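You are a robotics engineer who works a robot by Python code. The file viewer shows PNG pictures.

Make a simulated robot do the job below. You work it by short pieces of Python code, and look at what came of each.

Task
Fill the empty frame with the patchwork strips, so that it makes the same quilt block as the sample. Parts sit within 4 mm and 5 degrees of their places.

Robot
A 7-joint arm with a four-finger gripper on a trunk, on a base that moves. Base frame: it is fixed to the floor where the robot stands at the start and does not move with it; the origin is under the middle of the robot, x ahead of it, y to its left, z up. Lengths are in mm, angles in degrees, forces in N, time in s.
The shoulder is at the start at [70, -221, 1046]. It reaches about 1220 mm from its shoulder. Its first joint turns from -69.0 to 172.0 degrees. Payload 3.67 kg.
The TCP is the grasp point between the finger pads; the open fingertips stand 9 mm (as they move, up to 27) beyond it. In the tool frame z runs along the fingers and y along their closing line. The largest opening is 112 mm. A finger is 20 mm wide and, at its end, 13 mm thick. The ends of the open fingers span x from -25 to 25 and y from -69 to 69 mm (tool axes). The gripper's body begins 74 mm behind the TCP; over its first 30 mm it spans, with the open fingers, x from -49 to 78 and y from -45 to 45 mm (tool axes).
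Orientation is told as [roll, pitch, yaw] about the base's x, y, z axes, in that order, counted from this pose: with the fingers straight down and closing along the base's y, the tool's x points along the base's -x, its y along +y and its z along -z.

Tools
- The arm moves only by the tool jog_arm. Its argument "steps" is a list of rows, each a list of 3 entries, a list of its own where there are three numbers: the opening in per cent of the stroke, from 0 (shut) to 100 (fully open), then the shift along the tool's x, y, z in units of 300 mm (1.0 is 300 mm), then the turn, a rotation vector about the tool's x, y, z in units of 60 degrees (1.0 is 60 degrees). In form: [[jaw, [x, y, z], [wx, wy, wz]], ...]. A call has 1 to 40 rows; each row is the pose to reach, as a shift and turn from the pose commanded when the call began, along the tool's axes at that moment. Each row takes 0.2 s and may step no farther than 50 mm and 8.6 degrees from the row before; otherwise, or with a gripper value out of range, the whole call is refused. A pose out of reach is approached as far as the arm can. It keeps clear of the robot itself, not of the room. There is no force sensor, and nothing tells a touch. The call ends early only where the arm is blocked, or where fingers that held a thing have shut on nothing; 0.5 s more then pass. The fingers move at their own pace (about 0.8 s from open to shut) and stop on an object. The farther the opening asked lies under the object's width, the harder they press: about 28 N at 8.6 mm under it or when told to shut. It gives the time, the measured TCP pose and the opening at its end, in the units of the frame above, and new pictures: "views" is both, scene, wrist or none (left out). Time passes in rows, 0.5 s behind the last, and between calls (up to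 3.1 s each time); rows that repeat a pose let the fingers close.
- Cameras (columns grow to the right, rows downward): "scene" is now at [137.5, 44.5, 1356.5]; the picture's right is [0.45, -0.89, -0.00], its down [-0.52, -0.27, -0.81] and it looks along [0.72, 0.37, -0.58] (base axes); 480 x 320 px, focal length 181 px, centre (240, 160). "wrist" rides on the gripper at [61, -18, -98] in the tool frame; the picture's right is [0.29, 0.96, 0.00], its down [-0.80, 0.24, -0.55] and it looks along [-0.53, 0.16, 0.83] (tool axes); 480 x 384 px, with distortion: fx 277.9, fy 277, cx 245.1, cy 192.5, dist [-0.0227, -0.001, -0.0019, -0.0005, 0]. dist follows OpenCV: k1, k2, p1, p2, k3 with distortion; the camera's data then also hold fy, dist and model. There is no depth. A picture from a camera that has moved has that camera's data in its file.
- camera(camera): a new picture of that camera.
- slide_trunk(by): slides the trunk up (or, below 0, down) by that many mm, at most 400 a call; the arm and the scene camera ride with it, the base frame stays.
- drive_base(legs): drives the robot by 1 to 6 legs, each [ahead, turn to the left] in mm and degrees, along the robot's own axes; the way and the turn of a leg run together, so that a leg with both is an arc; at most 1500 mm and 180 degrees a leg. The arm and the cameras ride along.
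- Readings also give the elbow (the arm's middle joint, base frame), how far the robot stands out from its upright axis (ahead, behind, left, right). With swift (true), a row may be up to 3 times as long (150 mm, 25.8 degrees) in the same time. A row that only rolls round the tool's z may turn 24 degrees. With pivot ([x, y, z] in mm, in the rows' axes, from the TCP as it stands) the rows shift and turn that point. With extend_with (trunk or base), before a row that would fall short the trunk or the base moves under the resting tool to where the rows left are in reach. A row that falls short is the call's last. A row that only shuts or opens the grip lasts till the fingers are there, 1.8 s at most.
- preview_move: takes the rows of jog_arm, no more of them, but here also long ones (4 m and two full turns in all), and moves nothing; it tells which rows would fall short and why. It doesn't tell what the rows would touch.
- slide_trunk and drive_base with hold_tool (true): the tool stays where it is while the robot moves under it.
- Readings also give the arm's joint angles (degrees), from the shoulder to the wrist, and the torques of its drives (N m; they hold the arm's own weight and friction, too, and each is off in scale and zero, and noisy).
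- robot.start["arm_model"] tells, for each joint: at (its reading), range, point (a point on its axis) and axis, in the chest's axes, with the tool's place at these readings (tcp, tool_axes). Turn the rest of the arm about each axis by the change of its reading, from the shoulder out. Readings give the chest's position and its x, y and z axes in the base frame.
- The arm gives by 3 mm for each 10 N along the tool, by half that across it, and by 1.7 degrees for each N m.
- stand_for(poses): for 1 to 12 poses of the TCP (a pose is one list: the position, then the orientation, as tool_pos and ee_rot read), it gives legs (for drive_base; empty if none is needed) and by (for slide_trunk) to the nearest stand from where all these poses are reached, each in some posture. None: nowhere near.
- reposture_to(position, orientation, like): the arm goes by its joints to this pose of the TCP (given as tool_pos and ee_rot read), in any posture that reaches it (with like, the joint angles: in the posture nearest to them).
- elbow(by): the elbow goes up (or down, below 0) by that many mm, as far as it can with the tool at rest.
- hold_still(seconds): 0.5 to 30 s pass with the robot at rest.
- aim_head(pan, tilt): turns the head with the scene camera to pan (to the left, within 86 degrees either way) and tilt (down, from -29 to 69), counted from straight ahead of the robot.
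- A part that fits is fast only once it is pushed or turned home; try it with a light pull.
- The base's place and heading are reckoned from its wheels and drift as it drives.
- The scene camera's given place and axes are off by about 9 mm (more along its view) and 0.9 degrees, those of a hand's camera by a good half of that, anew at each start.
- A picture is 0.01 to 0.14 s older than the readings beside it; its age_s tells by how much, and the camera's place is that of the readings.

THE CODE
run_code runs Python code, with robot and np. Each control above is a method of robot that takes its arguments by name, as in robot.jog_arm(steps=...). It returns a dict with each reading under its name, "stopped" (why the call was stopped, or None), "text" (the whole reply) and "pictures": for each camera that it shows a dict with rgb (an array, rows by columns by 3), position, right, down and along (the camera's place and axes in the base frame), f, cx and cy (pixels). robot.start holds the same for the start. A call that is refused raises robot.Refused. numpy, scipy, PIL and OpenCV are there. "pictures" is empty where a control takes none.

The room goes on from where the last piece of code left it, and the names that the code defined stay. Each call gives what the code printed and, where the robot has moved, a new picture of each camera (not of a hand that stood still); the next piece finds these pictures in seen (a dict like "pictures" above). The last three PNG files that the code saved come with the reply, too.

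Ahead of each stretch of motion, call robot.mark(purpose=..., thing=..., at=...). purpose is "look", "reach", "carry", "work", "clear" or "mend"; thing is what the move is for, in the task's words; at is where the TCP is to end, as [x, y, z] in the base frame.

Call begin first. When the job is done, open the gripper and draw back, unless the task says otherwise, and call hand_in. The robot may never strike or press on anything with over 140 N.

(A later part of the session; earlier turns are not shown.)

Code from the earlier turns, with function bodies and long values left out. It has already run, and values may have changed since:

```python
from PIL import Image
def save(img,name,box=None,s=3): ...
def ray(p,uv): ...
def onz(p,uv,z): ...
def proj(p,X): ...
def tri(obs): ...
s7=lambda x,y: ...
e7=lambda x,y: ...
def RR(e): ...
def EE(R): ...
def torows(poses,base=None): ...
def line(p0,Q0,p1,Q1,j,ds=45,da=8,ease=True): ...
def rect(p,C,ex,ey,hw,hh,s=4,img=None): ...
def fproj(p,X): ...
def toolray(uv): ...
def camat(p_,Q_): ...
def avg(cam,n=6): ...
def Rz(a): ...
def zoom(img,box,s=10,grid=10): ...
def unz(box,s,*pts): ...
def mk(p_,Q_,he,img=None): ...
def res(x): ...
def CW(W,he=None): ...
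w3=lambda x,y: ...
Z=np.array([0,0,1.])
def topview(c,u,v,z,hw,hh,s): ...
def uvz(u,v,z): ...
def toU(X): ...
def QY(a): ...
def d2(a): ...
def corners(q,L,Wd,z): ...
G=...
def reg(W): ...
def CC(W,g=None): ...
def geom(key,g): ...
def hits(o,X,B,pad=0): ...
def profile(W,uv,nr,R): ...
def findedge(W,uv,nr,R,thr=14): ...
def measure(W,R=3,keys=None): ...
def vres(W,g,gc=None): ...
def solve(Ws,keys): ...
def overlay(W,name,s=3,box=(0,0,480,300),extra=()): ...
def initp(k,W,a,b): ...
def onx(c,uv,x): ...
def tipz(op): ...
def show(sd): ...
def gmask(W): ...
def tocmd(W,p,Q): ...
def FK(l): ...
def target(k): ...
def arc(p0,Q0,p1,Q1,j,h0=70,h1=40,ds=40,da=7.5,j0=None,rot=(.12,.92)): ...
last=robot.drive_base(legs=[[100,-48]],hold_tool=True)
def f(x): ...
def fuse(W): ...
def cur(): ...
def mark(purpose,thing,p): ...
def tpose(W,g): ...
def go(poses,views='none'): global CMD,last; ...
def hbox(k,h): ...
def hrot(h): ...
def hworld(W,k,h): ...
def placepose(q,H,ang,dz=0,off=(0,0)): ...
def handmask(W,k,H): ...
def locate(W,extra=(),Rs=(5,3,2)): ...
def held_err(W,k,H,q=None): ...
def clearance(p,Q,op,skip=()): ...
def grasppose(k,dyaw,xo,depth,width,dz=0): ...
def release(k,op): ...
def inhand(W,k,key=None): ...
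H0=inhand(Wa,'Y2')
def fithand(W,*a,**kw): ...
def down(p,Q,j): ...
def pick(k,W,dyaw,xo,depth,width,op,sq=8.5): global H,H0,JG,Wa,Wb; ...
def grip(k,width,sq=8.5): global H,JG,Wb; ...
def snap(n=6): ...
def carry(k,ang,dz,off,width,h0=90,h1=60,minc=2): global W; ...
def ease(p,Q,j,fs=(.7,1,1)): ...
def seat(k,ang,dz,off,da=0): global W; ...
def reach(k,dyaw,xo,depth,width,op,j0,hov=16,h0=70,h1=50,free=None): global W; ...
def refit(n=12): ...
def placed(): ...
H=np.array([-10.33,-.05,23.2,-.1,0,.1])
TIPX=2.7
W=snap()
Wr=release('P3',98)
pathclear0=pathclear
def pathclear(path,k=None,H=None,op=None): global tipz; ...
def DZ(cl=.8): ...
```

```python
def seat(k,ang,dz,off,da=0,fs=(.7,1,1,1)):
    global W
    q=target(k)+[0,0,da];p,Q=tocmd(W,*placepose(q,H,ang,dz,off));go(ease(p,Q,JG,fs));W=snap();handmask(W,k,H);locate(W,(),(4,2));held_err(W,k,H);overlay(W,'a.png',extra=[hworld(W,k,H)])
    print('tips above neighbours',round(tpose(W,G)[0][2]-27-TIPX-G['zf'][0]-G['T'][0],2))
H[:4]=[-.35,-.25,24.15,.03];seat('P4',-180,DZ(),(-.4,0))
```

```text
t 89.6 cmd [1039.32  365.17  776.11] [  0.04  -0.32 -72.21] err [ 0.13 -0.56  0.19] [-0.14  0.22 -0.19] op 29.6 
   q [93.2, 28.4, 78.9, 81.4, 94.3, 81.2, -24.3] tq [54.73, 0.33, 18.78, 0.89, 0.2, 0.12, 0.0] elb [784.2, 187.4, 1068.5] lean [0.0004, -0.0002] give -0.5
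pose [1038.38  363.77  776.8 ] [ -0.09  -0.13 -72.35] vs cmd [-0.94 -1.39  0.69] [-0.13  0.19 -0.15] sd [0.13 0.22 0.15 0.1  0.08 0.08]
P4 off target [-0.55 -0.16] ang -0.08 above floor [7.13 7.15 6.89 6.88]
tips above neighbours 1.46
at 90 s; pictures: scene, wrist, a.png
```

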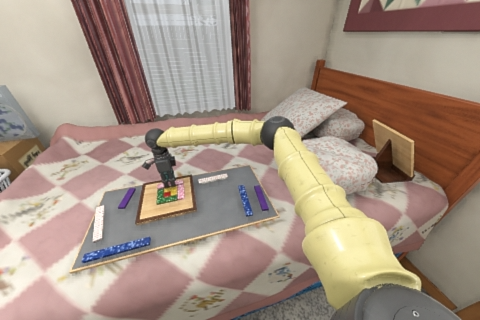

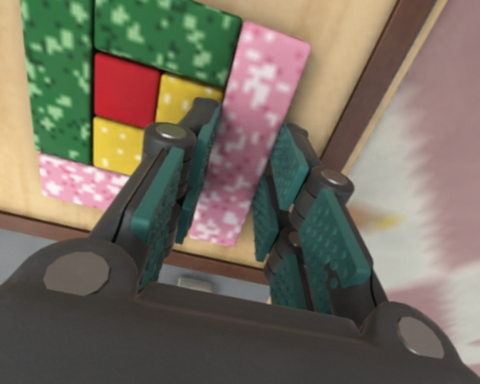

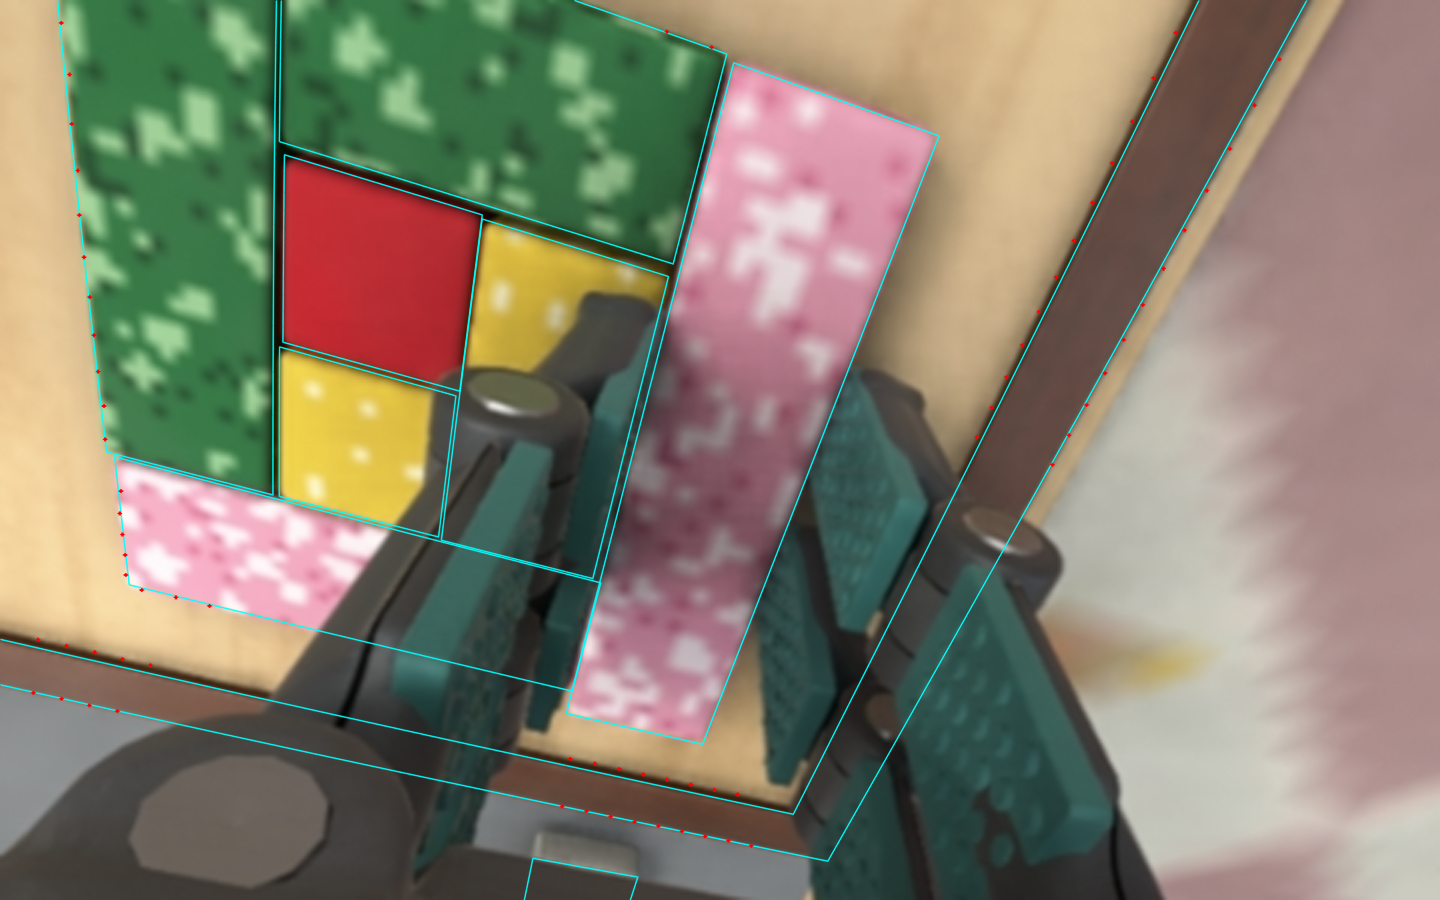

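```python
Wr=release('P4',34);overlay(Wr,'a.png');placed()
assert np.abs(G['P4@1']-target('P4')).max()<1.5
reach('U4',0,0,3,29,40,34,hov=14)
```

```text
t 90.4 cmd [1039.32  365.17  776.11] [  0.04  -0.32 -72.21] err [ 0.36 -0.84 -0.21] [-0.14  0.22 -0.19] op 33.9 
   q [93.2, 28.5, 78.9, 81.3, 94.3, 81.2, -24.3] tq [54.33, -0.01, 17.93, 1.02, 0.11, 0.1, -0.09] elb [784.2, 187.4, 1068.5] lean [0.0004, -0.0002] give -0.9
pose [1038.63  363.62  776.45] [ -0.11  -0.14 -72.34] vs cmd [-0.69 -1.55  0.34] [-0.15  0.18 -0.13] sd [0.12 0.21 0.15 0.1  0.08 0.08]
P4 placed off [-0.73 -0.06 -0.44]
Y1 [-0.57  0.04 -0.09]; Y2 [-1.02 -0.58 -0.08]; G2 [-0.7   0.46 -0.15]; G3 [-0.45  0.09 -0.29]; P3 [ 0.53  0.25 -0.44]; P4 [-0.73 -0.06 -0.44]; 
clear {}
{'U4@0': 10.2, 'Y2@1': 2.0, 'G2@1': 5.0, 'P3@1': 7.2, 'P4@1': 2.4}
t 93.7 cmd [1027.57  558.61  771.21] [0.   0.   4.88] err [-0.56  0.47 -0.21] [-0.1   0.   -0.18] op 39.9 
   q [90.4, 8.3, 81.7, 63.3, 94.1, 82.8, -99.0] tq [58.24, 0.86, 15.89, 1.83, -0.04, -0.07, -0.12] elb [733.5, 360.3, 1050.1] lean [0.0003, 0.0] give -1.7
pose [1026.56  558.29  771.65] [-0.1   0.13  4.76] vs cmd [-1.01 -0.32  0.44] [-0.1   0.13 -0.12] sd [0.17 0.13 0.1  0.12 0.1  0.07]
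seen at [ 0.23 -0.12 37.74  0.34 -0.1  -0.13]
at 94 s; pictures: scene, wrist, a.png, b.png
```

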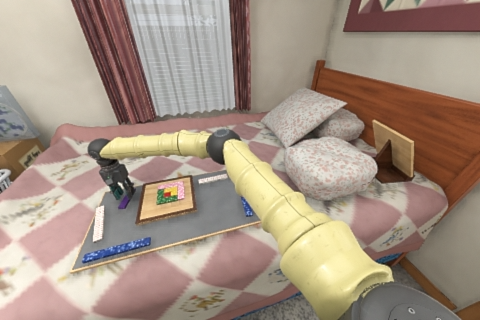

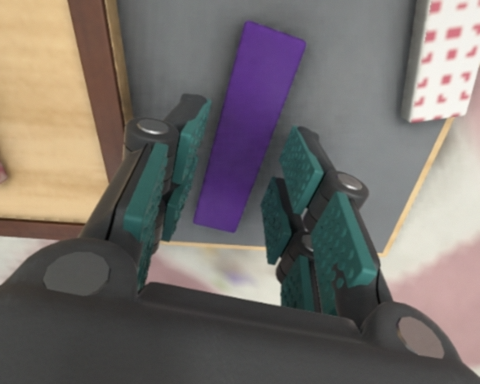

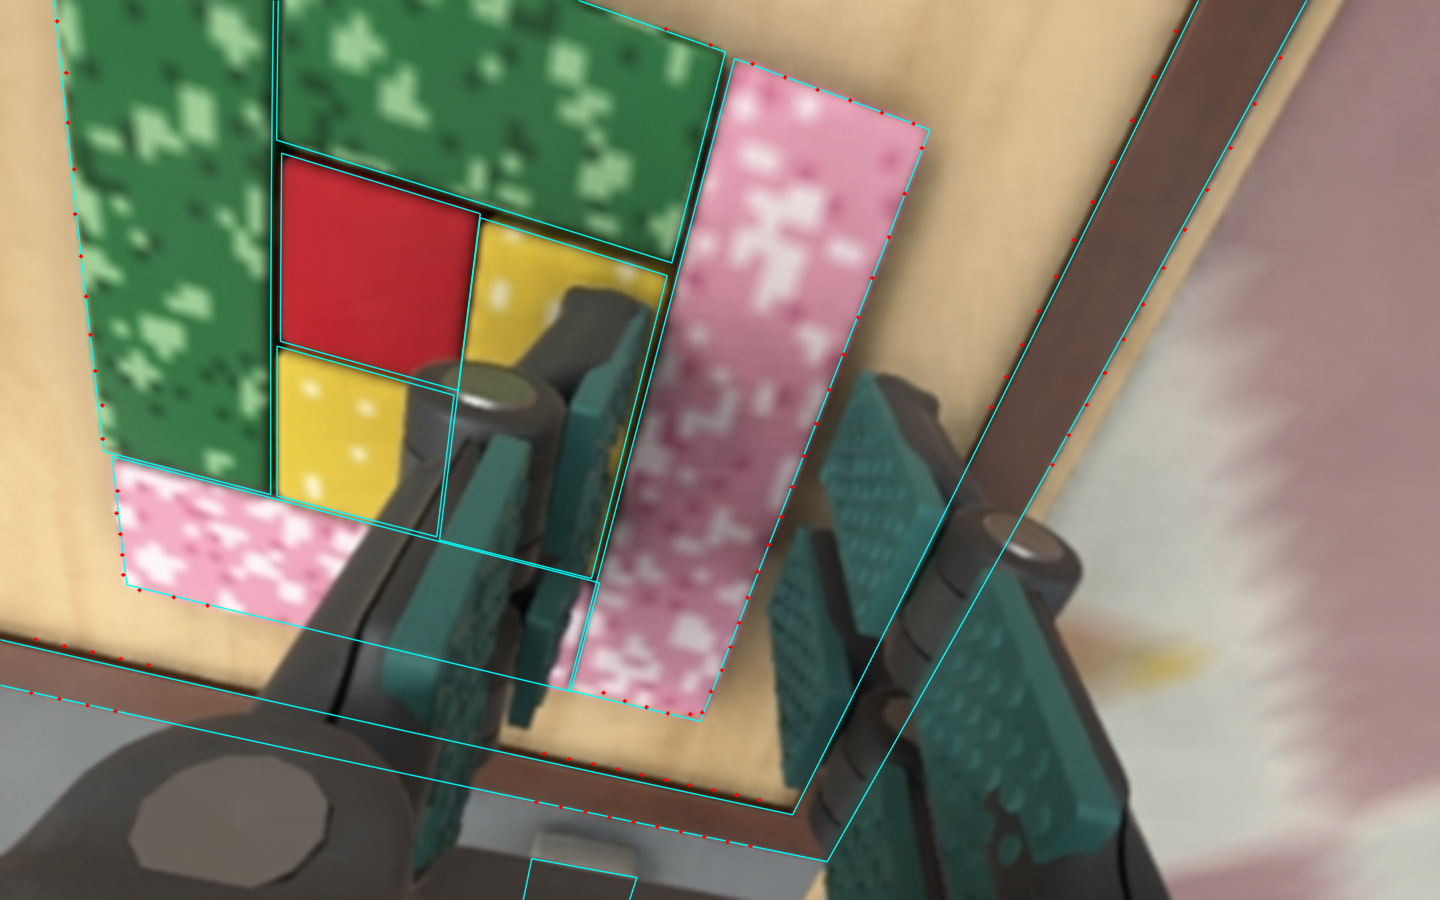

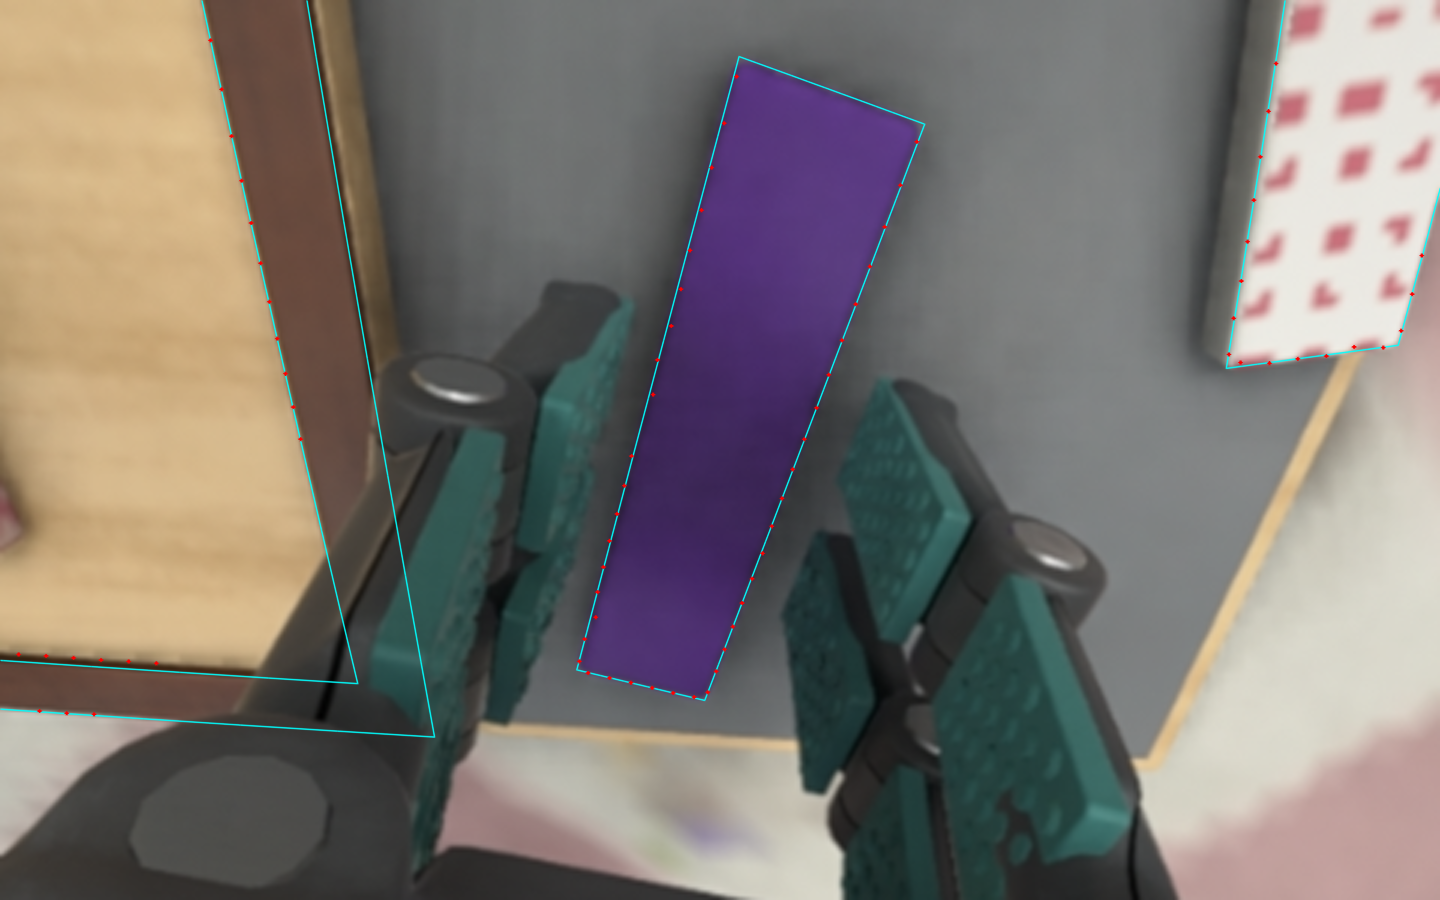

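```python
def measure(W,R=3,keys=None):
    c=CC(W);o=c['position'];out=[]
    ks=list(W['state'].values())+([] if 'R' in W['state'] else ['R']);boxes={k:geom(k,G) for k in ks}
    for key in (keys or ks+['Fi','Fo']):
        B=geom(key,G)
        for i in range(4):
            j=(i+1)%4;m=(B[i]+B[j])/2;n=m-B[:4].mean(0);n/=np.linalg.norm(n)
            if key=='Fi': n=-n
            vis=(o-m)@n>0
            if key=='Fo' and vis: continue
            nm=key[0];L=np.linalg.norm(B[j]-B[i]);t=np.linspace(2.5/L,1-2.5/L,max(8,int(L/6)))
            for lv in ((0,4) if vis else (0,)):
                if vis and lv==0 and nm in 'FBG': continue
                if vis and lv==4 and nm in 'WPY': continue
                if vis and lv==4 and nm=='B' and not key.endswith('@0') and np.abs(toU(m)[:2]-G['F'][:2]).max()>100: continue
                X=B[i+lv]+t[:,None]*(B[j+lv]-B[i+lv])
                ok=((X-o)@c['along'])>.6*np.linalg.norm(X-o,axis=1)
                uv=fproj(c,X);tg=fproj(c,X+(B[j]-B[i])/L)-uv;tg/=np.linalg.norm(tg,axis=1)[:,None];nr=np.c_[-tg[:,1],tg[:,0]]
                ok&=(uv[:,0]>5)&(uv[:,0]<474)&(uv[:,1]>5)&(uv[:,1]<378)
                if vis and lv==0 and nm in 'UR' : ok&=np.abs(((fproj(c,X+Z*10)-uv)*nr).sum(1))>4
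                if not ok.any(): continue
                ui=np.clip(uv.round().astype(int),0,[479,383]);ok&=~W['mask'][ui[:,1],ui[:,0]]
                for k2,B2 in boxes.items():
                    if k2!=key: ok&=~hits(o,X,B2,3)
                if key.endswith('@0'): ok&=~hits(o,X,geom('Fo',G),2)
                if ok.sum()<2: continue
                m_,ok2,sg=findedge(W,uv[ok],nr[ok],R)
                sd=.35 if (key=='Fi' or (nm in 'YR' and lv==0)) else .9 if (nm in 'BG' or lv==4) else .5
                if ok2.sum()>1: out.append((key,i+lv,j+lv,t[ok][ok2],m_[ok2],nr[ok][ok2],sg[ok2],sd))
    W['obs']=out
locate(W,['U4@0'],(3,2))
pick('U4',W,0,0,3.1,29,36,7)
assert 28<last['opening']<31
H[4]=H0[4];H[5]=(H[5]+H0[5])/2;H[2]=(H[2]+H0[2])/2
OFF=uvz(-.9,-.6,.5)
carry('U4',0,DZ(3.5),(0,3),29,h0=70,h1=45)
```

```text
pose [1026.54  558.27  771.72] [-0.08  0.07  4.73] vs cmd [-1.03 -0.34  0.51] [-0.08  0.07 -0.15] sd [0.16 0.13 0.08 0.11 0.09 0.07]
clear {}
t 94.6 cmd [1027.49  558.47  757.3 ] [ 0.08 -0.07  4.54] err [-1.64 -0.82  0.6 ] [-0.18  0.07  0.16] op 35.9 
   q [89.6, 8.3, 81.2, 63.2, 93.6, 82.0, -99.0] tq [57.73, 0.48, 16.05, 2.02, -0.05, -0.03, -0.05] elb [734.6, 358.7, 1046.9] lean [0.0003, 0.0] give 0.6
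pose [1026.05  557.57  757.75] [-0.06  0.03  4.71] vs cmd [-1.45 -0.9   0.45] [-0.13  0.1   0.17] sd [0.15 0.11 0.08 0.12 0.08 0.08]
before [-0.29  0.6  23.84  0.22 -0.06 -0.03] depth 3.159375393089565
t 95.5 cmd [1027.49  558.47  757.3 ] [ 0.08 -0.07  4.54] err [-1.52 -0.44  0.8 ] [-0.18  0.07  0.16] op 29.3 
   q [89.7, 8.3, 81.2, 63.1, 93.7, 82.0, -99.1] tq [58.27, 0.94, 16.68, 1.41, 0.03, 0.16, -0.32] elb [734.6, 358.7, 1046.9] lean [0.0003, 0.0] give -0.7
held [ 0.29  0.   24.6   0.55  0.14 -0.77] +- [0.1  0.08 0.26 0.1  0.47 0.33]
pose [1026.71  557.35  758.21] [-0.08  0.13  4.7 ] vs cmd [-0.78 -1.12  0.91] [-0.16  0.2   0.16] sd [0.16 0.12 0.09 0.13 0.1  0.07]
[-0.06  0.4  18.25] {'G2@1': 3.3, 'G3@1': 3.9, 'P4@1': 4.0}
t 97.4 cmd [995.38 442.4  778.34] [-0.06  0.4  18.25] err [-1.52 -1.48  1.36] [ 0.06  0.   -0.35] op 29.3 
   q [91.8, 22.9, 81.4, 82.4, 93.0, 82.5, -107.8] tq [55.32, -0.06, 19.18, 1.56, 0.11, 0.09, -0.02] elb [773.8, 232.6, 1059.5] lean [0.0005, 0.0001] give -0.1
pose [993.45 440.93 778.73] [-0.02  0.32 18.  ] vs cmd [-1.93 -1.47  0.39] [ 0.04 -0.08 -0.25] sd [0.21 0.15 0.23 0.09 0.1  0.09]
held [ 0.13 -0.31 23.85  0.28 -0.07  0.28] +- [0.09 0.07 0.25 0.09 0.47 0.3 ]
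U4 off target [-0.98  2.15] ang -0.25 above floor [8.8  8.78 8.94 8.96]
at 97 s; pictures: scene, wrist, a.png
```

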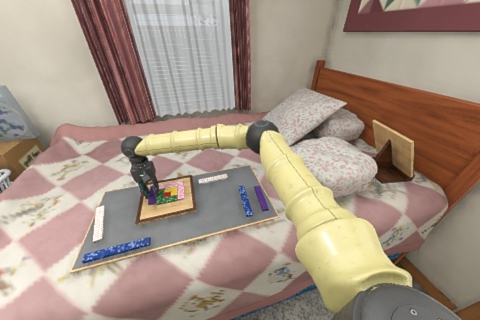

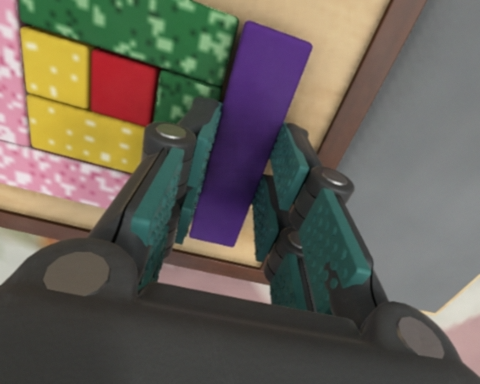

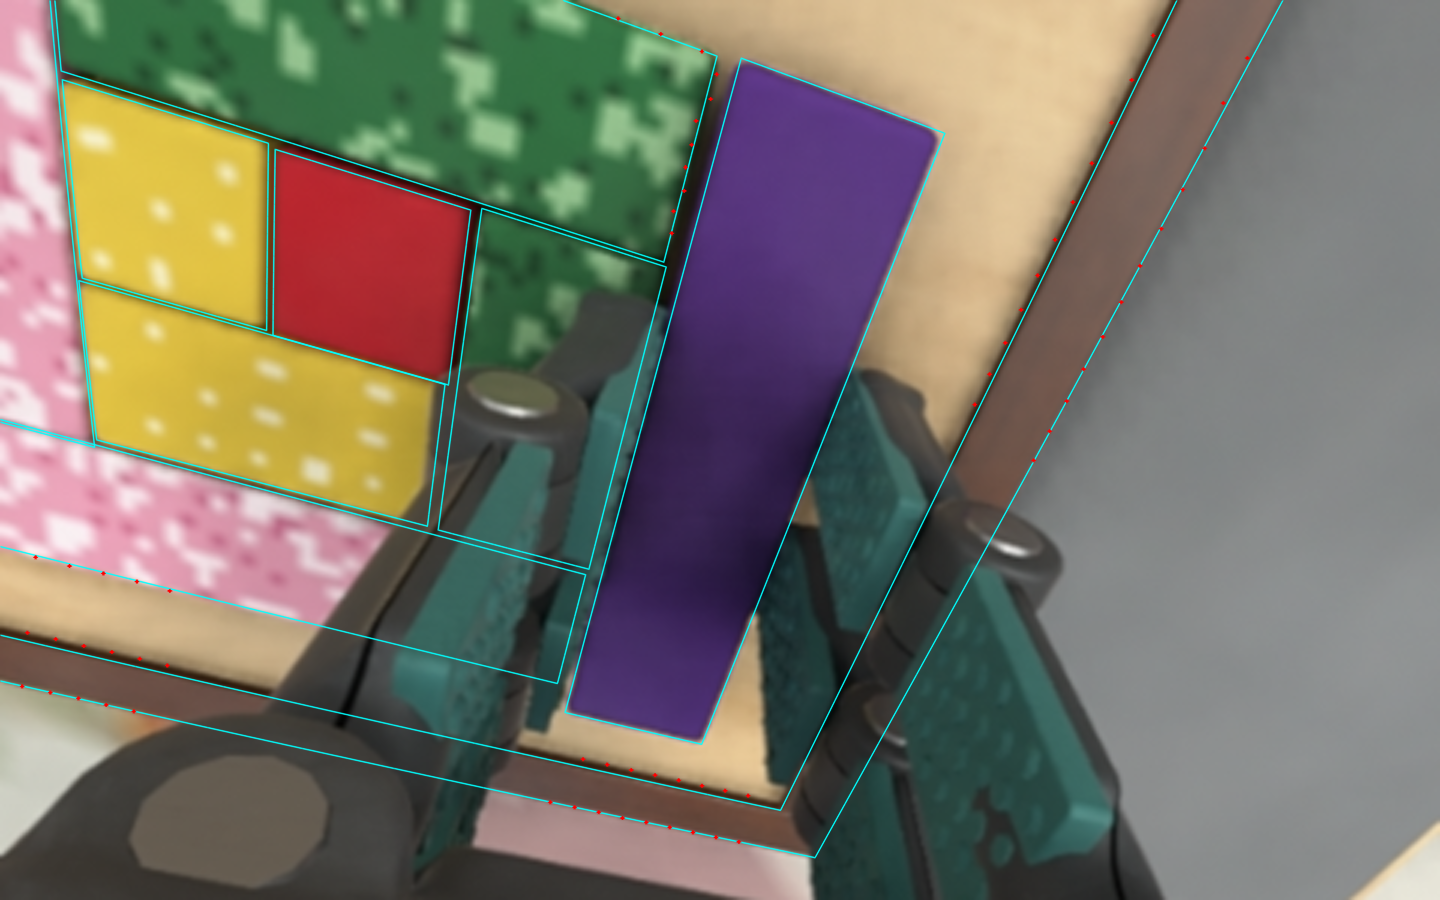

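```python
H=np.array([.15,-.2,24.0,.25,0,0.]);seat('U4',0,DZ(),(-.1,-.45))
```

```text
t 98.3 cmd [996.   440.01 775.75] [-0.04  0.08 18.2 ] err [-0.92 -0.59  1.75] [ 0.04  0.32 -0.3 ] op 29.3 
   q [91.6, 23.1, 81.3, 82.4, 92.9, 82.3, -107.9] tq [53.81, 0.45, 18.34, 1.63, 0.14, 0.03, -0.02] elb [775.6, 235.4, 1063.9] lean [0.0004, -0.0001] give 1.1
pose [994.37 438.64 776.37] [-0.04  0.34 17.98] vs cmd [-1.63 -1.37  0.62] [-0.    0.26 -0.22] sd [0.21 0.18 0.26 0.09 0.12 0.09]
U4 off target [-0.01 -0.37] ang 0.03 above floor [7.07 7.09 6.39 6.37]
tips above neighbours 1.03
at 98 s; pictures: scene, wrist, a.png
```

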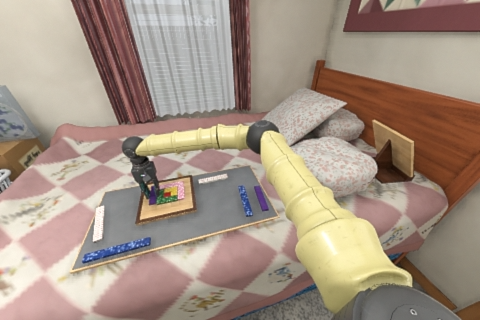

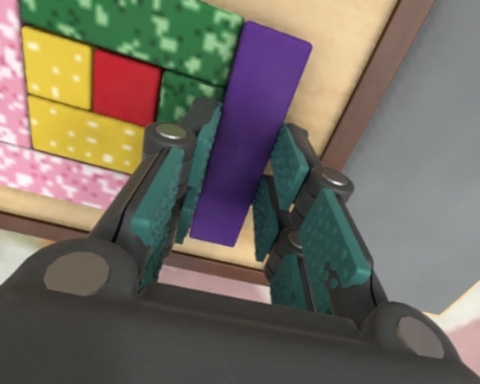

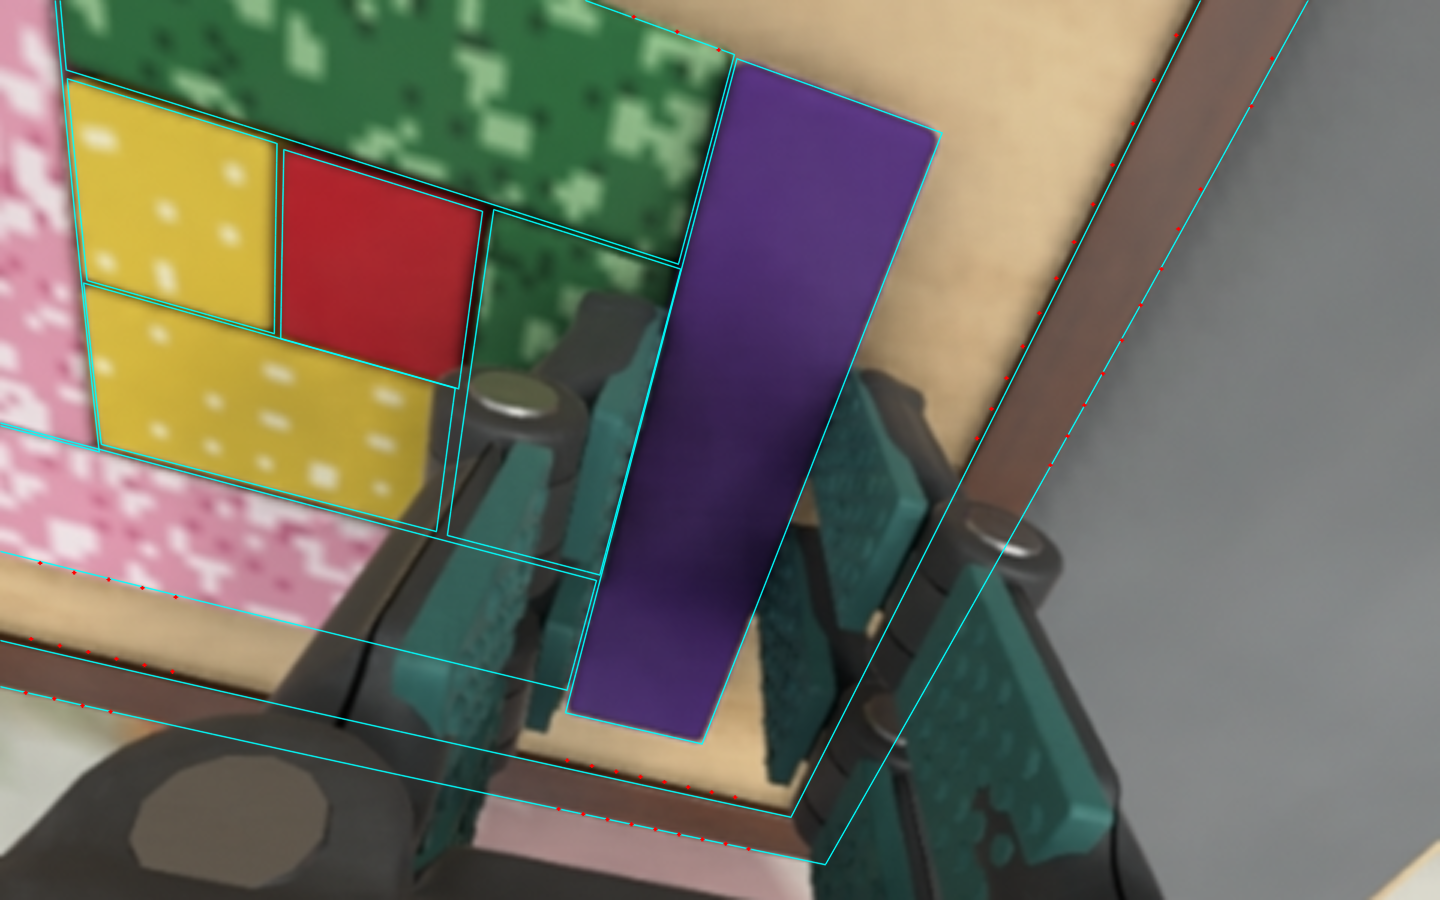

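```python
Wr=release('U4',34);overlay(Wr,'a.png');placed()
assert np.abs(G['U4@1']-target('U4')).max()<1.5
OFF=uvz(-1.8,-.6,.6)
reach('U5',0,0,3,29,40,34,hov=14,h0=90,h1=60)
```

```text
t 99.1 cmd [996.   440.01 775.75] [-0.04  0.08 18.2 ] err [-0.73 -0.65  1.55] [-0.06 -0.08 -0.2 ] op 34.0 
   q [91.7, 23.1, 81.1, 82.6, 92.5, 82.2, -107.6] tq [53.23, 0.91, 19.38, 1.48, 0.04, 0.13, -0.01] elb [775.6, 235.4, 1063.9] lean [0.0003, -0.0001] give 1.3
pose [994.24 438.54 776.21] [-0.17 -0.21 17.98] vs cmd [-1.76 -1.47  0.46] [-0.13 -0.28 -0.22] sd [0.22 0.16 0.22 0.09 0.11 0.09]
U4 placed off [ 0.01 -0.08 -0.76]
Y1 [-0.57  0.04 -0.09]; Y2 [-1.02 -0.58 -0.08]; G2 [-0.7   0.46 -0.15]; G3 [-0.45  0.09 -0.29]; P3 [ 0.53  0.25 -0.44]; P4 [-0.73 -0.06 -0.44]; U4 [ 0.01 -0.08 -0.76]; 
clear {}
{'U5@0': 10.2, 'G2@1': 1.7, 'G3@1': 7.8, 'P4@1': 3.6, 'U4@1': 1.9}
t 103.0 cmd [848.73 -28.71 771.31] [ 0.    0.   11.04] err [-1.65 -0.83 -1.41] [ 0.   -0.3   0.06] op 40.1 
   q [94.7, 78.0, 77.5, 120.8, 86.6, 82.6, -117.1] tq [27.99, -2.33, 17.17, 3.14, -0.03, 0.3, 0.06] elb [635.4, -228.8, 1055.3] lean [0.0005, -0.0005] give -1.4
pose [847.49 -29.94 772.2 ] [-0.04 -0.12 11.2 ] vs cmd [-1.23 -1.23  0.89] [-0.04 -0.12  0.16] sd [0.26 0.29 0.4  0.09 0.13 0.12]
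seen at [-0.41  0.26 38.29  0.07 -0.04  0.12]
at 103 s; pictures: scene, wrist, a.png, b.png
```

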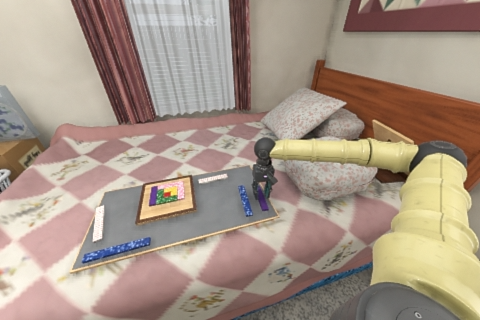

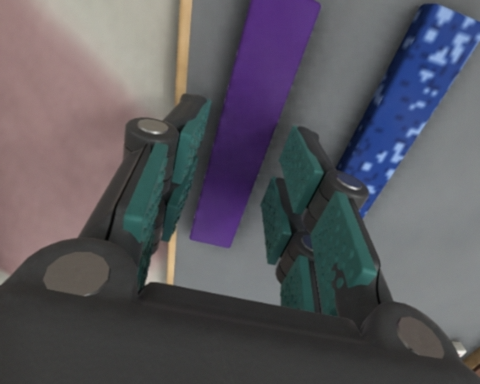

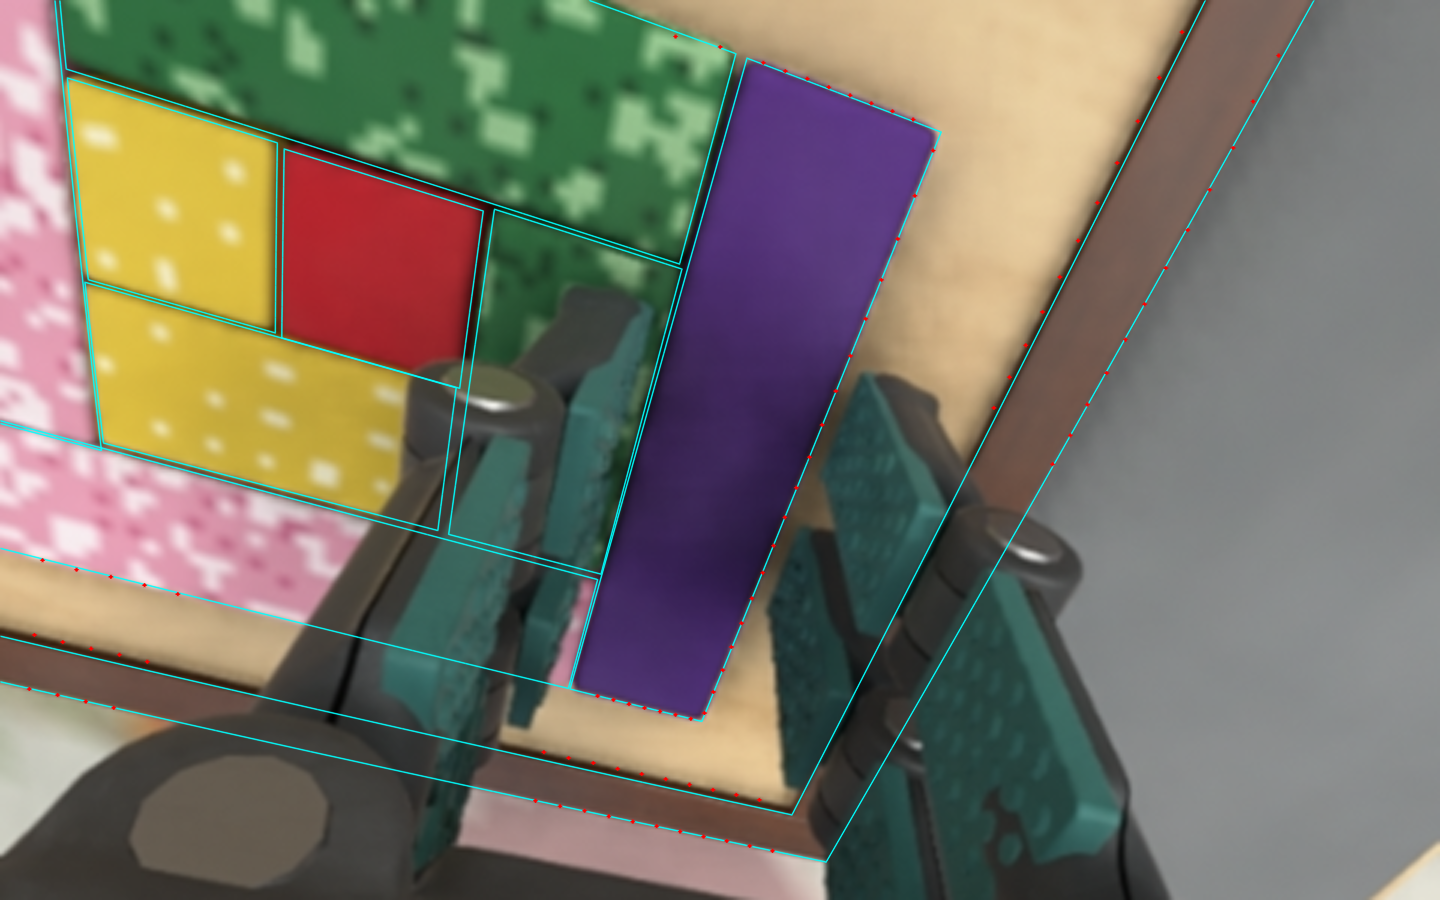

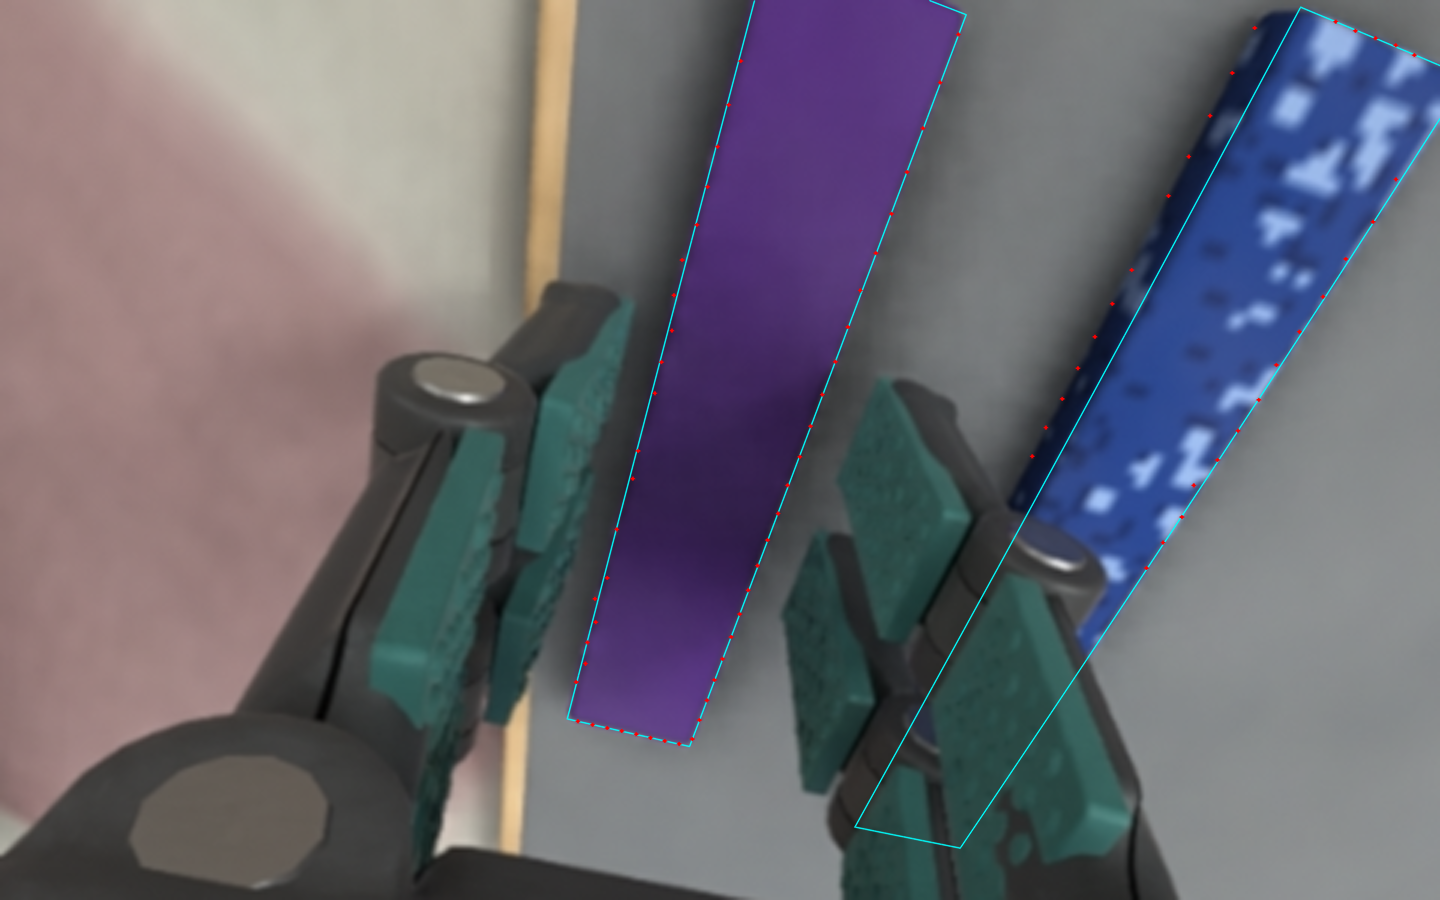

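```python
pick('U5',W,0,-11,3.1,29,36,7)
assert 28<last['opening']<31
H[4]=H0[4];H[5]=(H[5]+2*H0[5])/3;H[2]=(H[2]+2*H0[2])/3;H[3]/=2
OFF=uvz(-1.1,-1.,.5)
carry('U5',-180,DZ(3.5),(-3.3,0),29,h0=90,h1=55)
```

```text
clear {}
t 103.8 cmd [838.32 -27.22 756.92] [ 0.04  0.12 10.96] err [-1.34 -0.12  1.28] [ 0.06 -0.42  0.14] op 36.1 
   q [93.9, 78.4, 76.5, 122.0, 85.4, 81.3, -116.2] tq [25.37, -1.52, 16.32, 3.73, 0.03, 0.11, -0.12] elb [635.2, -228.1, 1053.8] lean [0.0004, -0.0006] give 1.6
pose [837.   -28.39 757.51] [ 0.08 -0.07 11.22] vs cmd [-1.32 -1.17  0.59] [ 0.04 -0.19  0.25] sd [0.23 0.27 0.21 0.14 0.12 0.13]
before [-10.65  -0.07  23.61   0.05   0.08   0.07] depth 3.3845644449380465
t 104.6 cmd [838.32 -27.22 756.92] [ 0.04  0.12 10.96] err [-1.38  0.1   1.68] [ 0.06 -0.32  0.14] op 29.6 
   q [94.0, 78.4, 76.5, 122.0, 85.4, 81.3, -116.3] tq [26.35, -0.88, 15.8, 3.44, -0.02, 0.12, -0.18] elb [630.6, -232.7, 1053.1] lean [0.0004, -0.0005] give 1.1
held [-11.13  -0.1   24.25   0.24   0.15  -0.23] +- [0.07 0.07 0.28 0.07 0.46 0.23]
pose [836.85 -28.23 758.2 ] [ 0.13 -0.14 11.22] vs cmd [-1.47 -1.01  1.28] [ 0.09 -0.25  0.26] sd [0.23 0.34 0.46 0.14 0.14 0.13]
[  0.08   0.03 -72.18] {'G3@1': 3.5, 'P3@1': 4.8, 'U4@1': 4.2}
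t 108.2 cmd [916.61 391.29 778.34] [  0.08   0.03 -72.18] err [-1.27 -0.51  0.36] [ 0.02 -0.13  0.28] op 29.6 
   q [92.6, 30.9, 80.7, 99.0, 90.7, 81.8, -9.1] tq [49.31, 0.57, 18.66, 1.91, 0.06, 0.0, -0.1] elb [783.7, 161.6, 1069.5] lean [0.0003, -0.0001] give -0.5
pose [915.   389.92 778.42] [  0.39  -0.17 -71.84] vs cmd [-1.61 -1.37  0.08] [ 0.31 -0.2   0.34] sd [0.11 0.1  0.16 0.06 0.07 0.07]
held [-11.21  -0.32  23.52   0.12   0.03   0.49] +- [0.06 0.06 0.28 0.06 0.46 0.23]
U5 off target [-3.56 -0.49] ang 0.34 above floor [8.81 8.66 9.17 9.32]
at 108 s; pictures: scene, wrist, a.png
```

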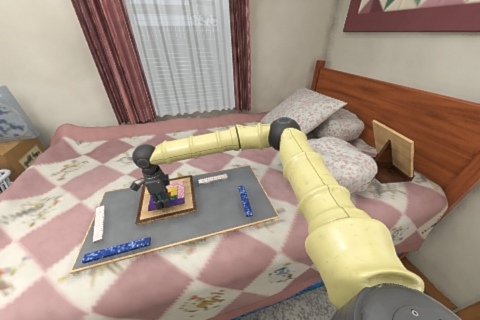

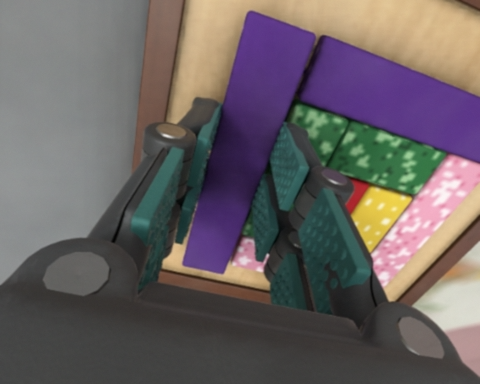

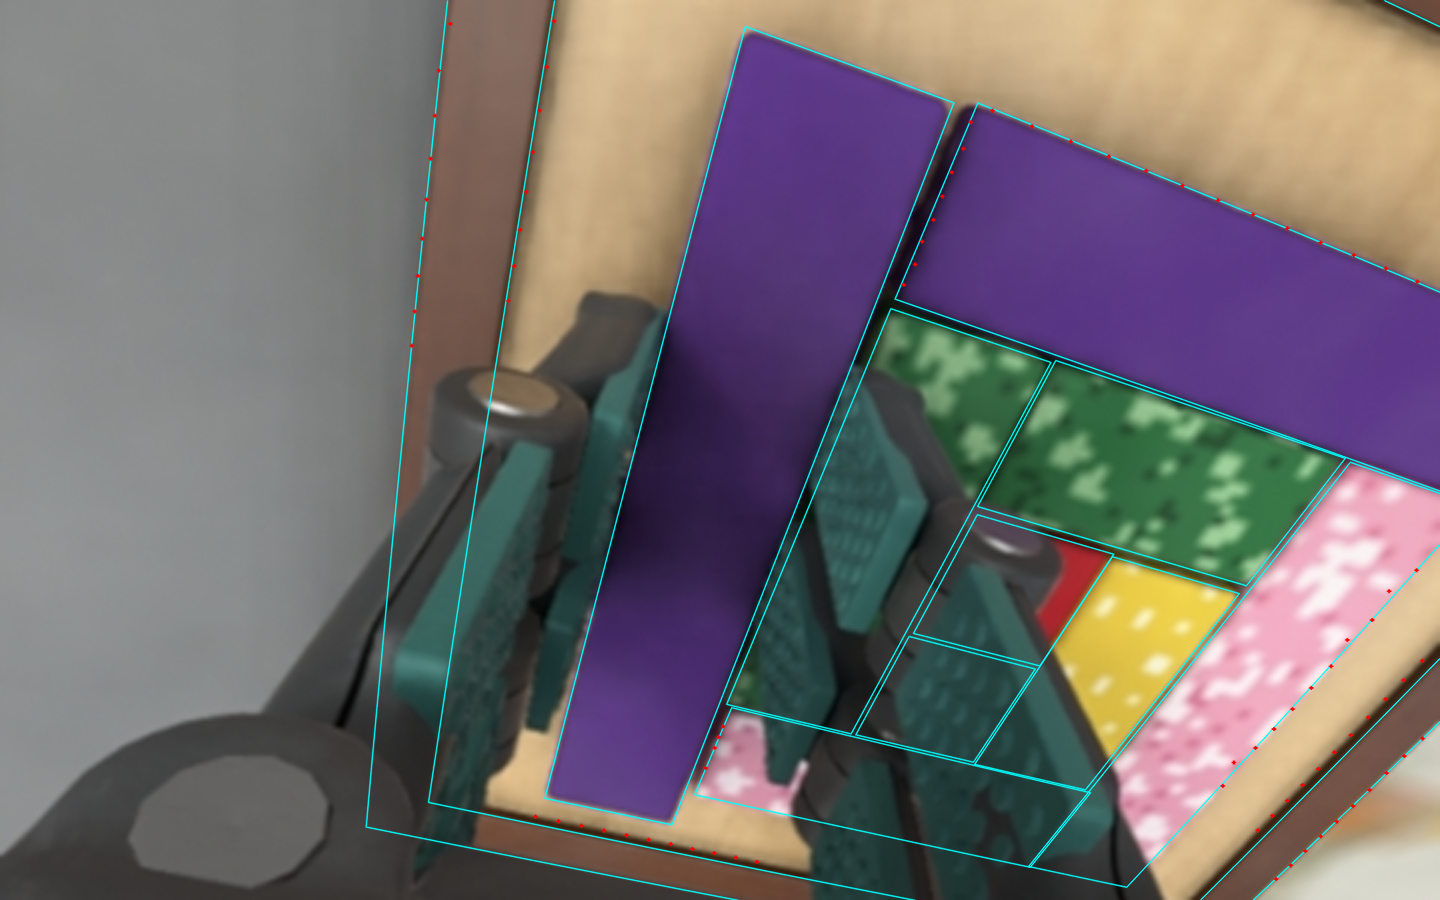

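```python
H=np.array([-11.17,-.2,23.75,.15,0,.1]);JG=27;seat('U5',-180,DZ(),(.6,0))
```

```text
t 109.0 cmd [921.15 391.75 776.04] [ -0.31   0.09 -72.49] err [-1.66 -0.03  1.16] [0.01 0.01 0.09] op 29.6 
   q [92.3, 30.7, 80.7, 98.0, 91.2, 81.7, -9.5] tq [50.86, 0.35, 18.27, 2.39, 0.17, 0.03, -0.07] elb [786.3, 167.7, 1063.1] lean [0.0004, -0.0002] give 1.3
pose [920.08 390.79 776.54] [ -0.22   0.15 -72.4 ] vs cmd [-1.06 -0.96  0.49] [0.09 0.06 0.09] sd [0.15 0.1  0.18 0.07 0.09 0.08]
U5 off target [0.97 0.56] ang -0.25 above floor [7.39 7.5  6.85 6.74]
tips above neighbours 1.2
at 109 s; pictures: scene, wrist, a.png
```

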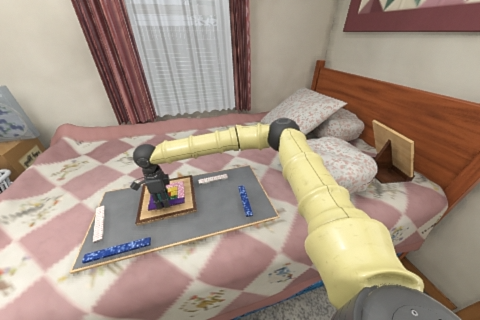

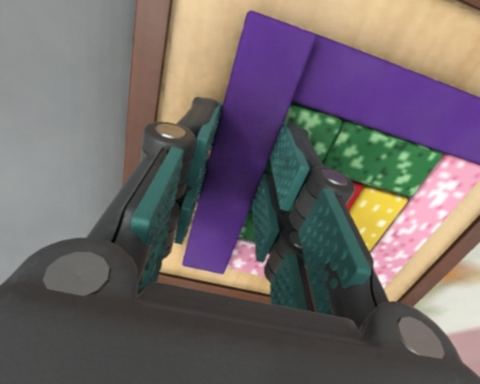

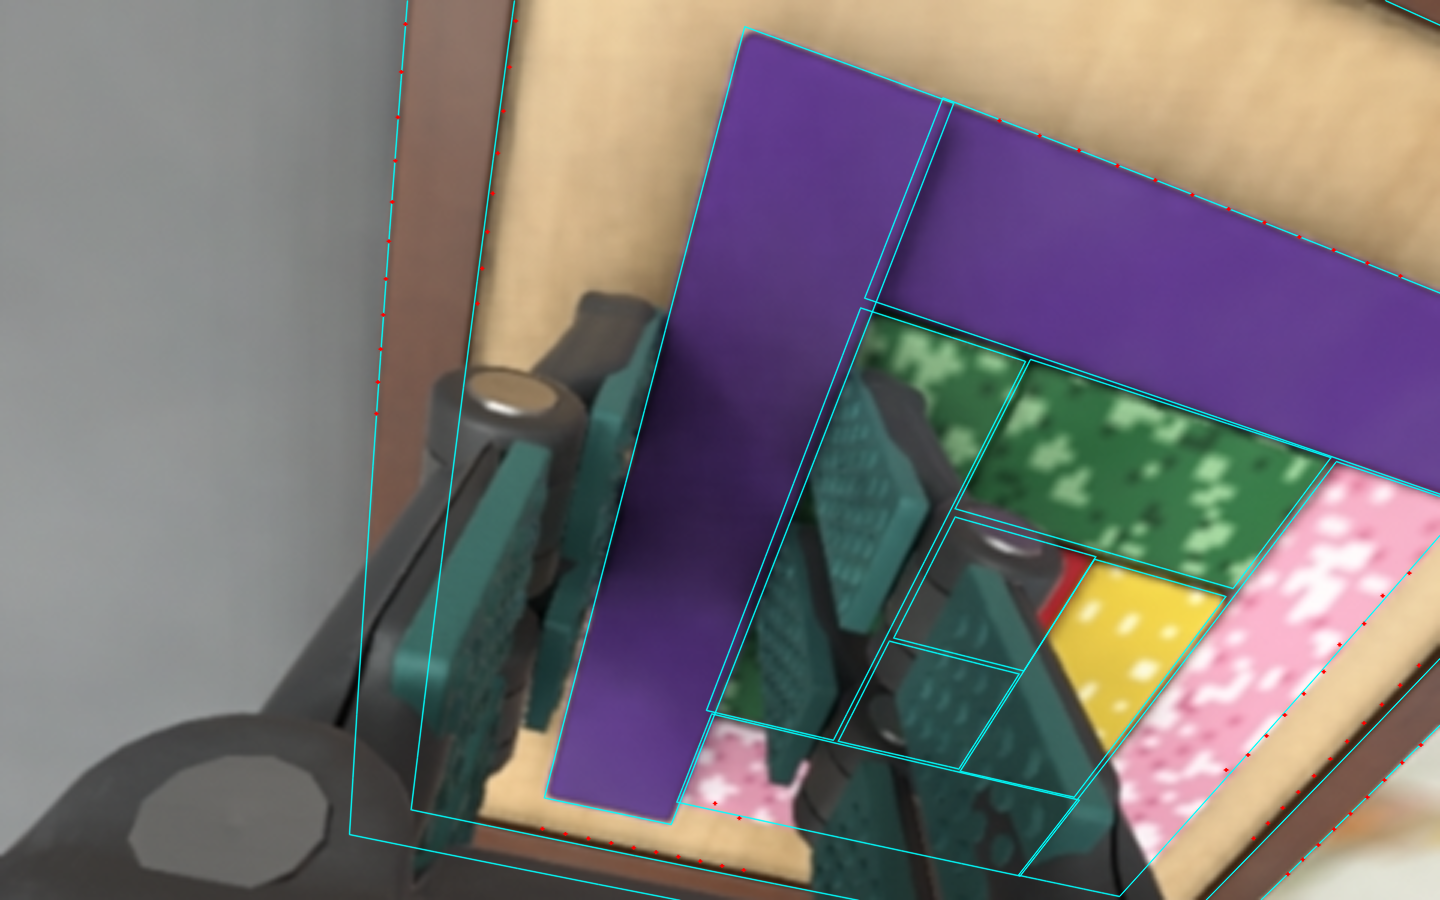

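```python
Wr=release('U5',32);overlay(Wr,'a.png');placed()
Image.fromarray(topview(CC(Wr),G['F'][0],G['F'][1],G['zf'][0]+G['T'][0],125,125,4.5)).save('b.png')
```

```text
t 109.7 cmd [921.15 391.75 776.04] [ -0.31   0.09 -72.49] err [-1.43 -0.31  1.06] [0.01 0.01 0.09] op 32.5 
   q [92.3, 30.7, 80.7, 97.9, 91.2, 81.7, -9.5] tq [49.76, -0.61, 19.14, 2.54, 0.07, 0.18, -0.1] elb [786.3, 167.7, 1063.1] lean [0.0004, -0.0002] give 1.2
pose [920.33 390.53 776.42] [ -0.25   0.18 -72.4 ] vs cmd [-0.82 -1.23  0.38] [0.06 0.08 0.08] sd [0.15 0.09 0.16 0.06 0.08 0.08]
U5 placed off [ 0.97  0.46 -0.24]
Y1 [-0.57  0.04 -0.09]; Y2 [-1.02 -0.58 -0.08]; G2 [-0.7   0.46 -0.15]; G3 [-0.45  0.09 -0.29]; P3 [ 0.53  0.25 -0.44]; P4 [-0.73 -0.06 -0.44]; U4 [ 0.01 -0.08 -0.76]; U5 [ 0.97  0.46 -0.24];
at 110 s; pictures: scene, wrist, a.png, b.png
```

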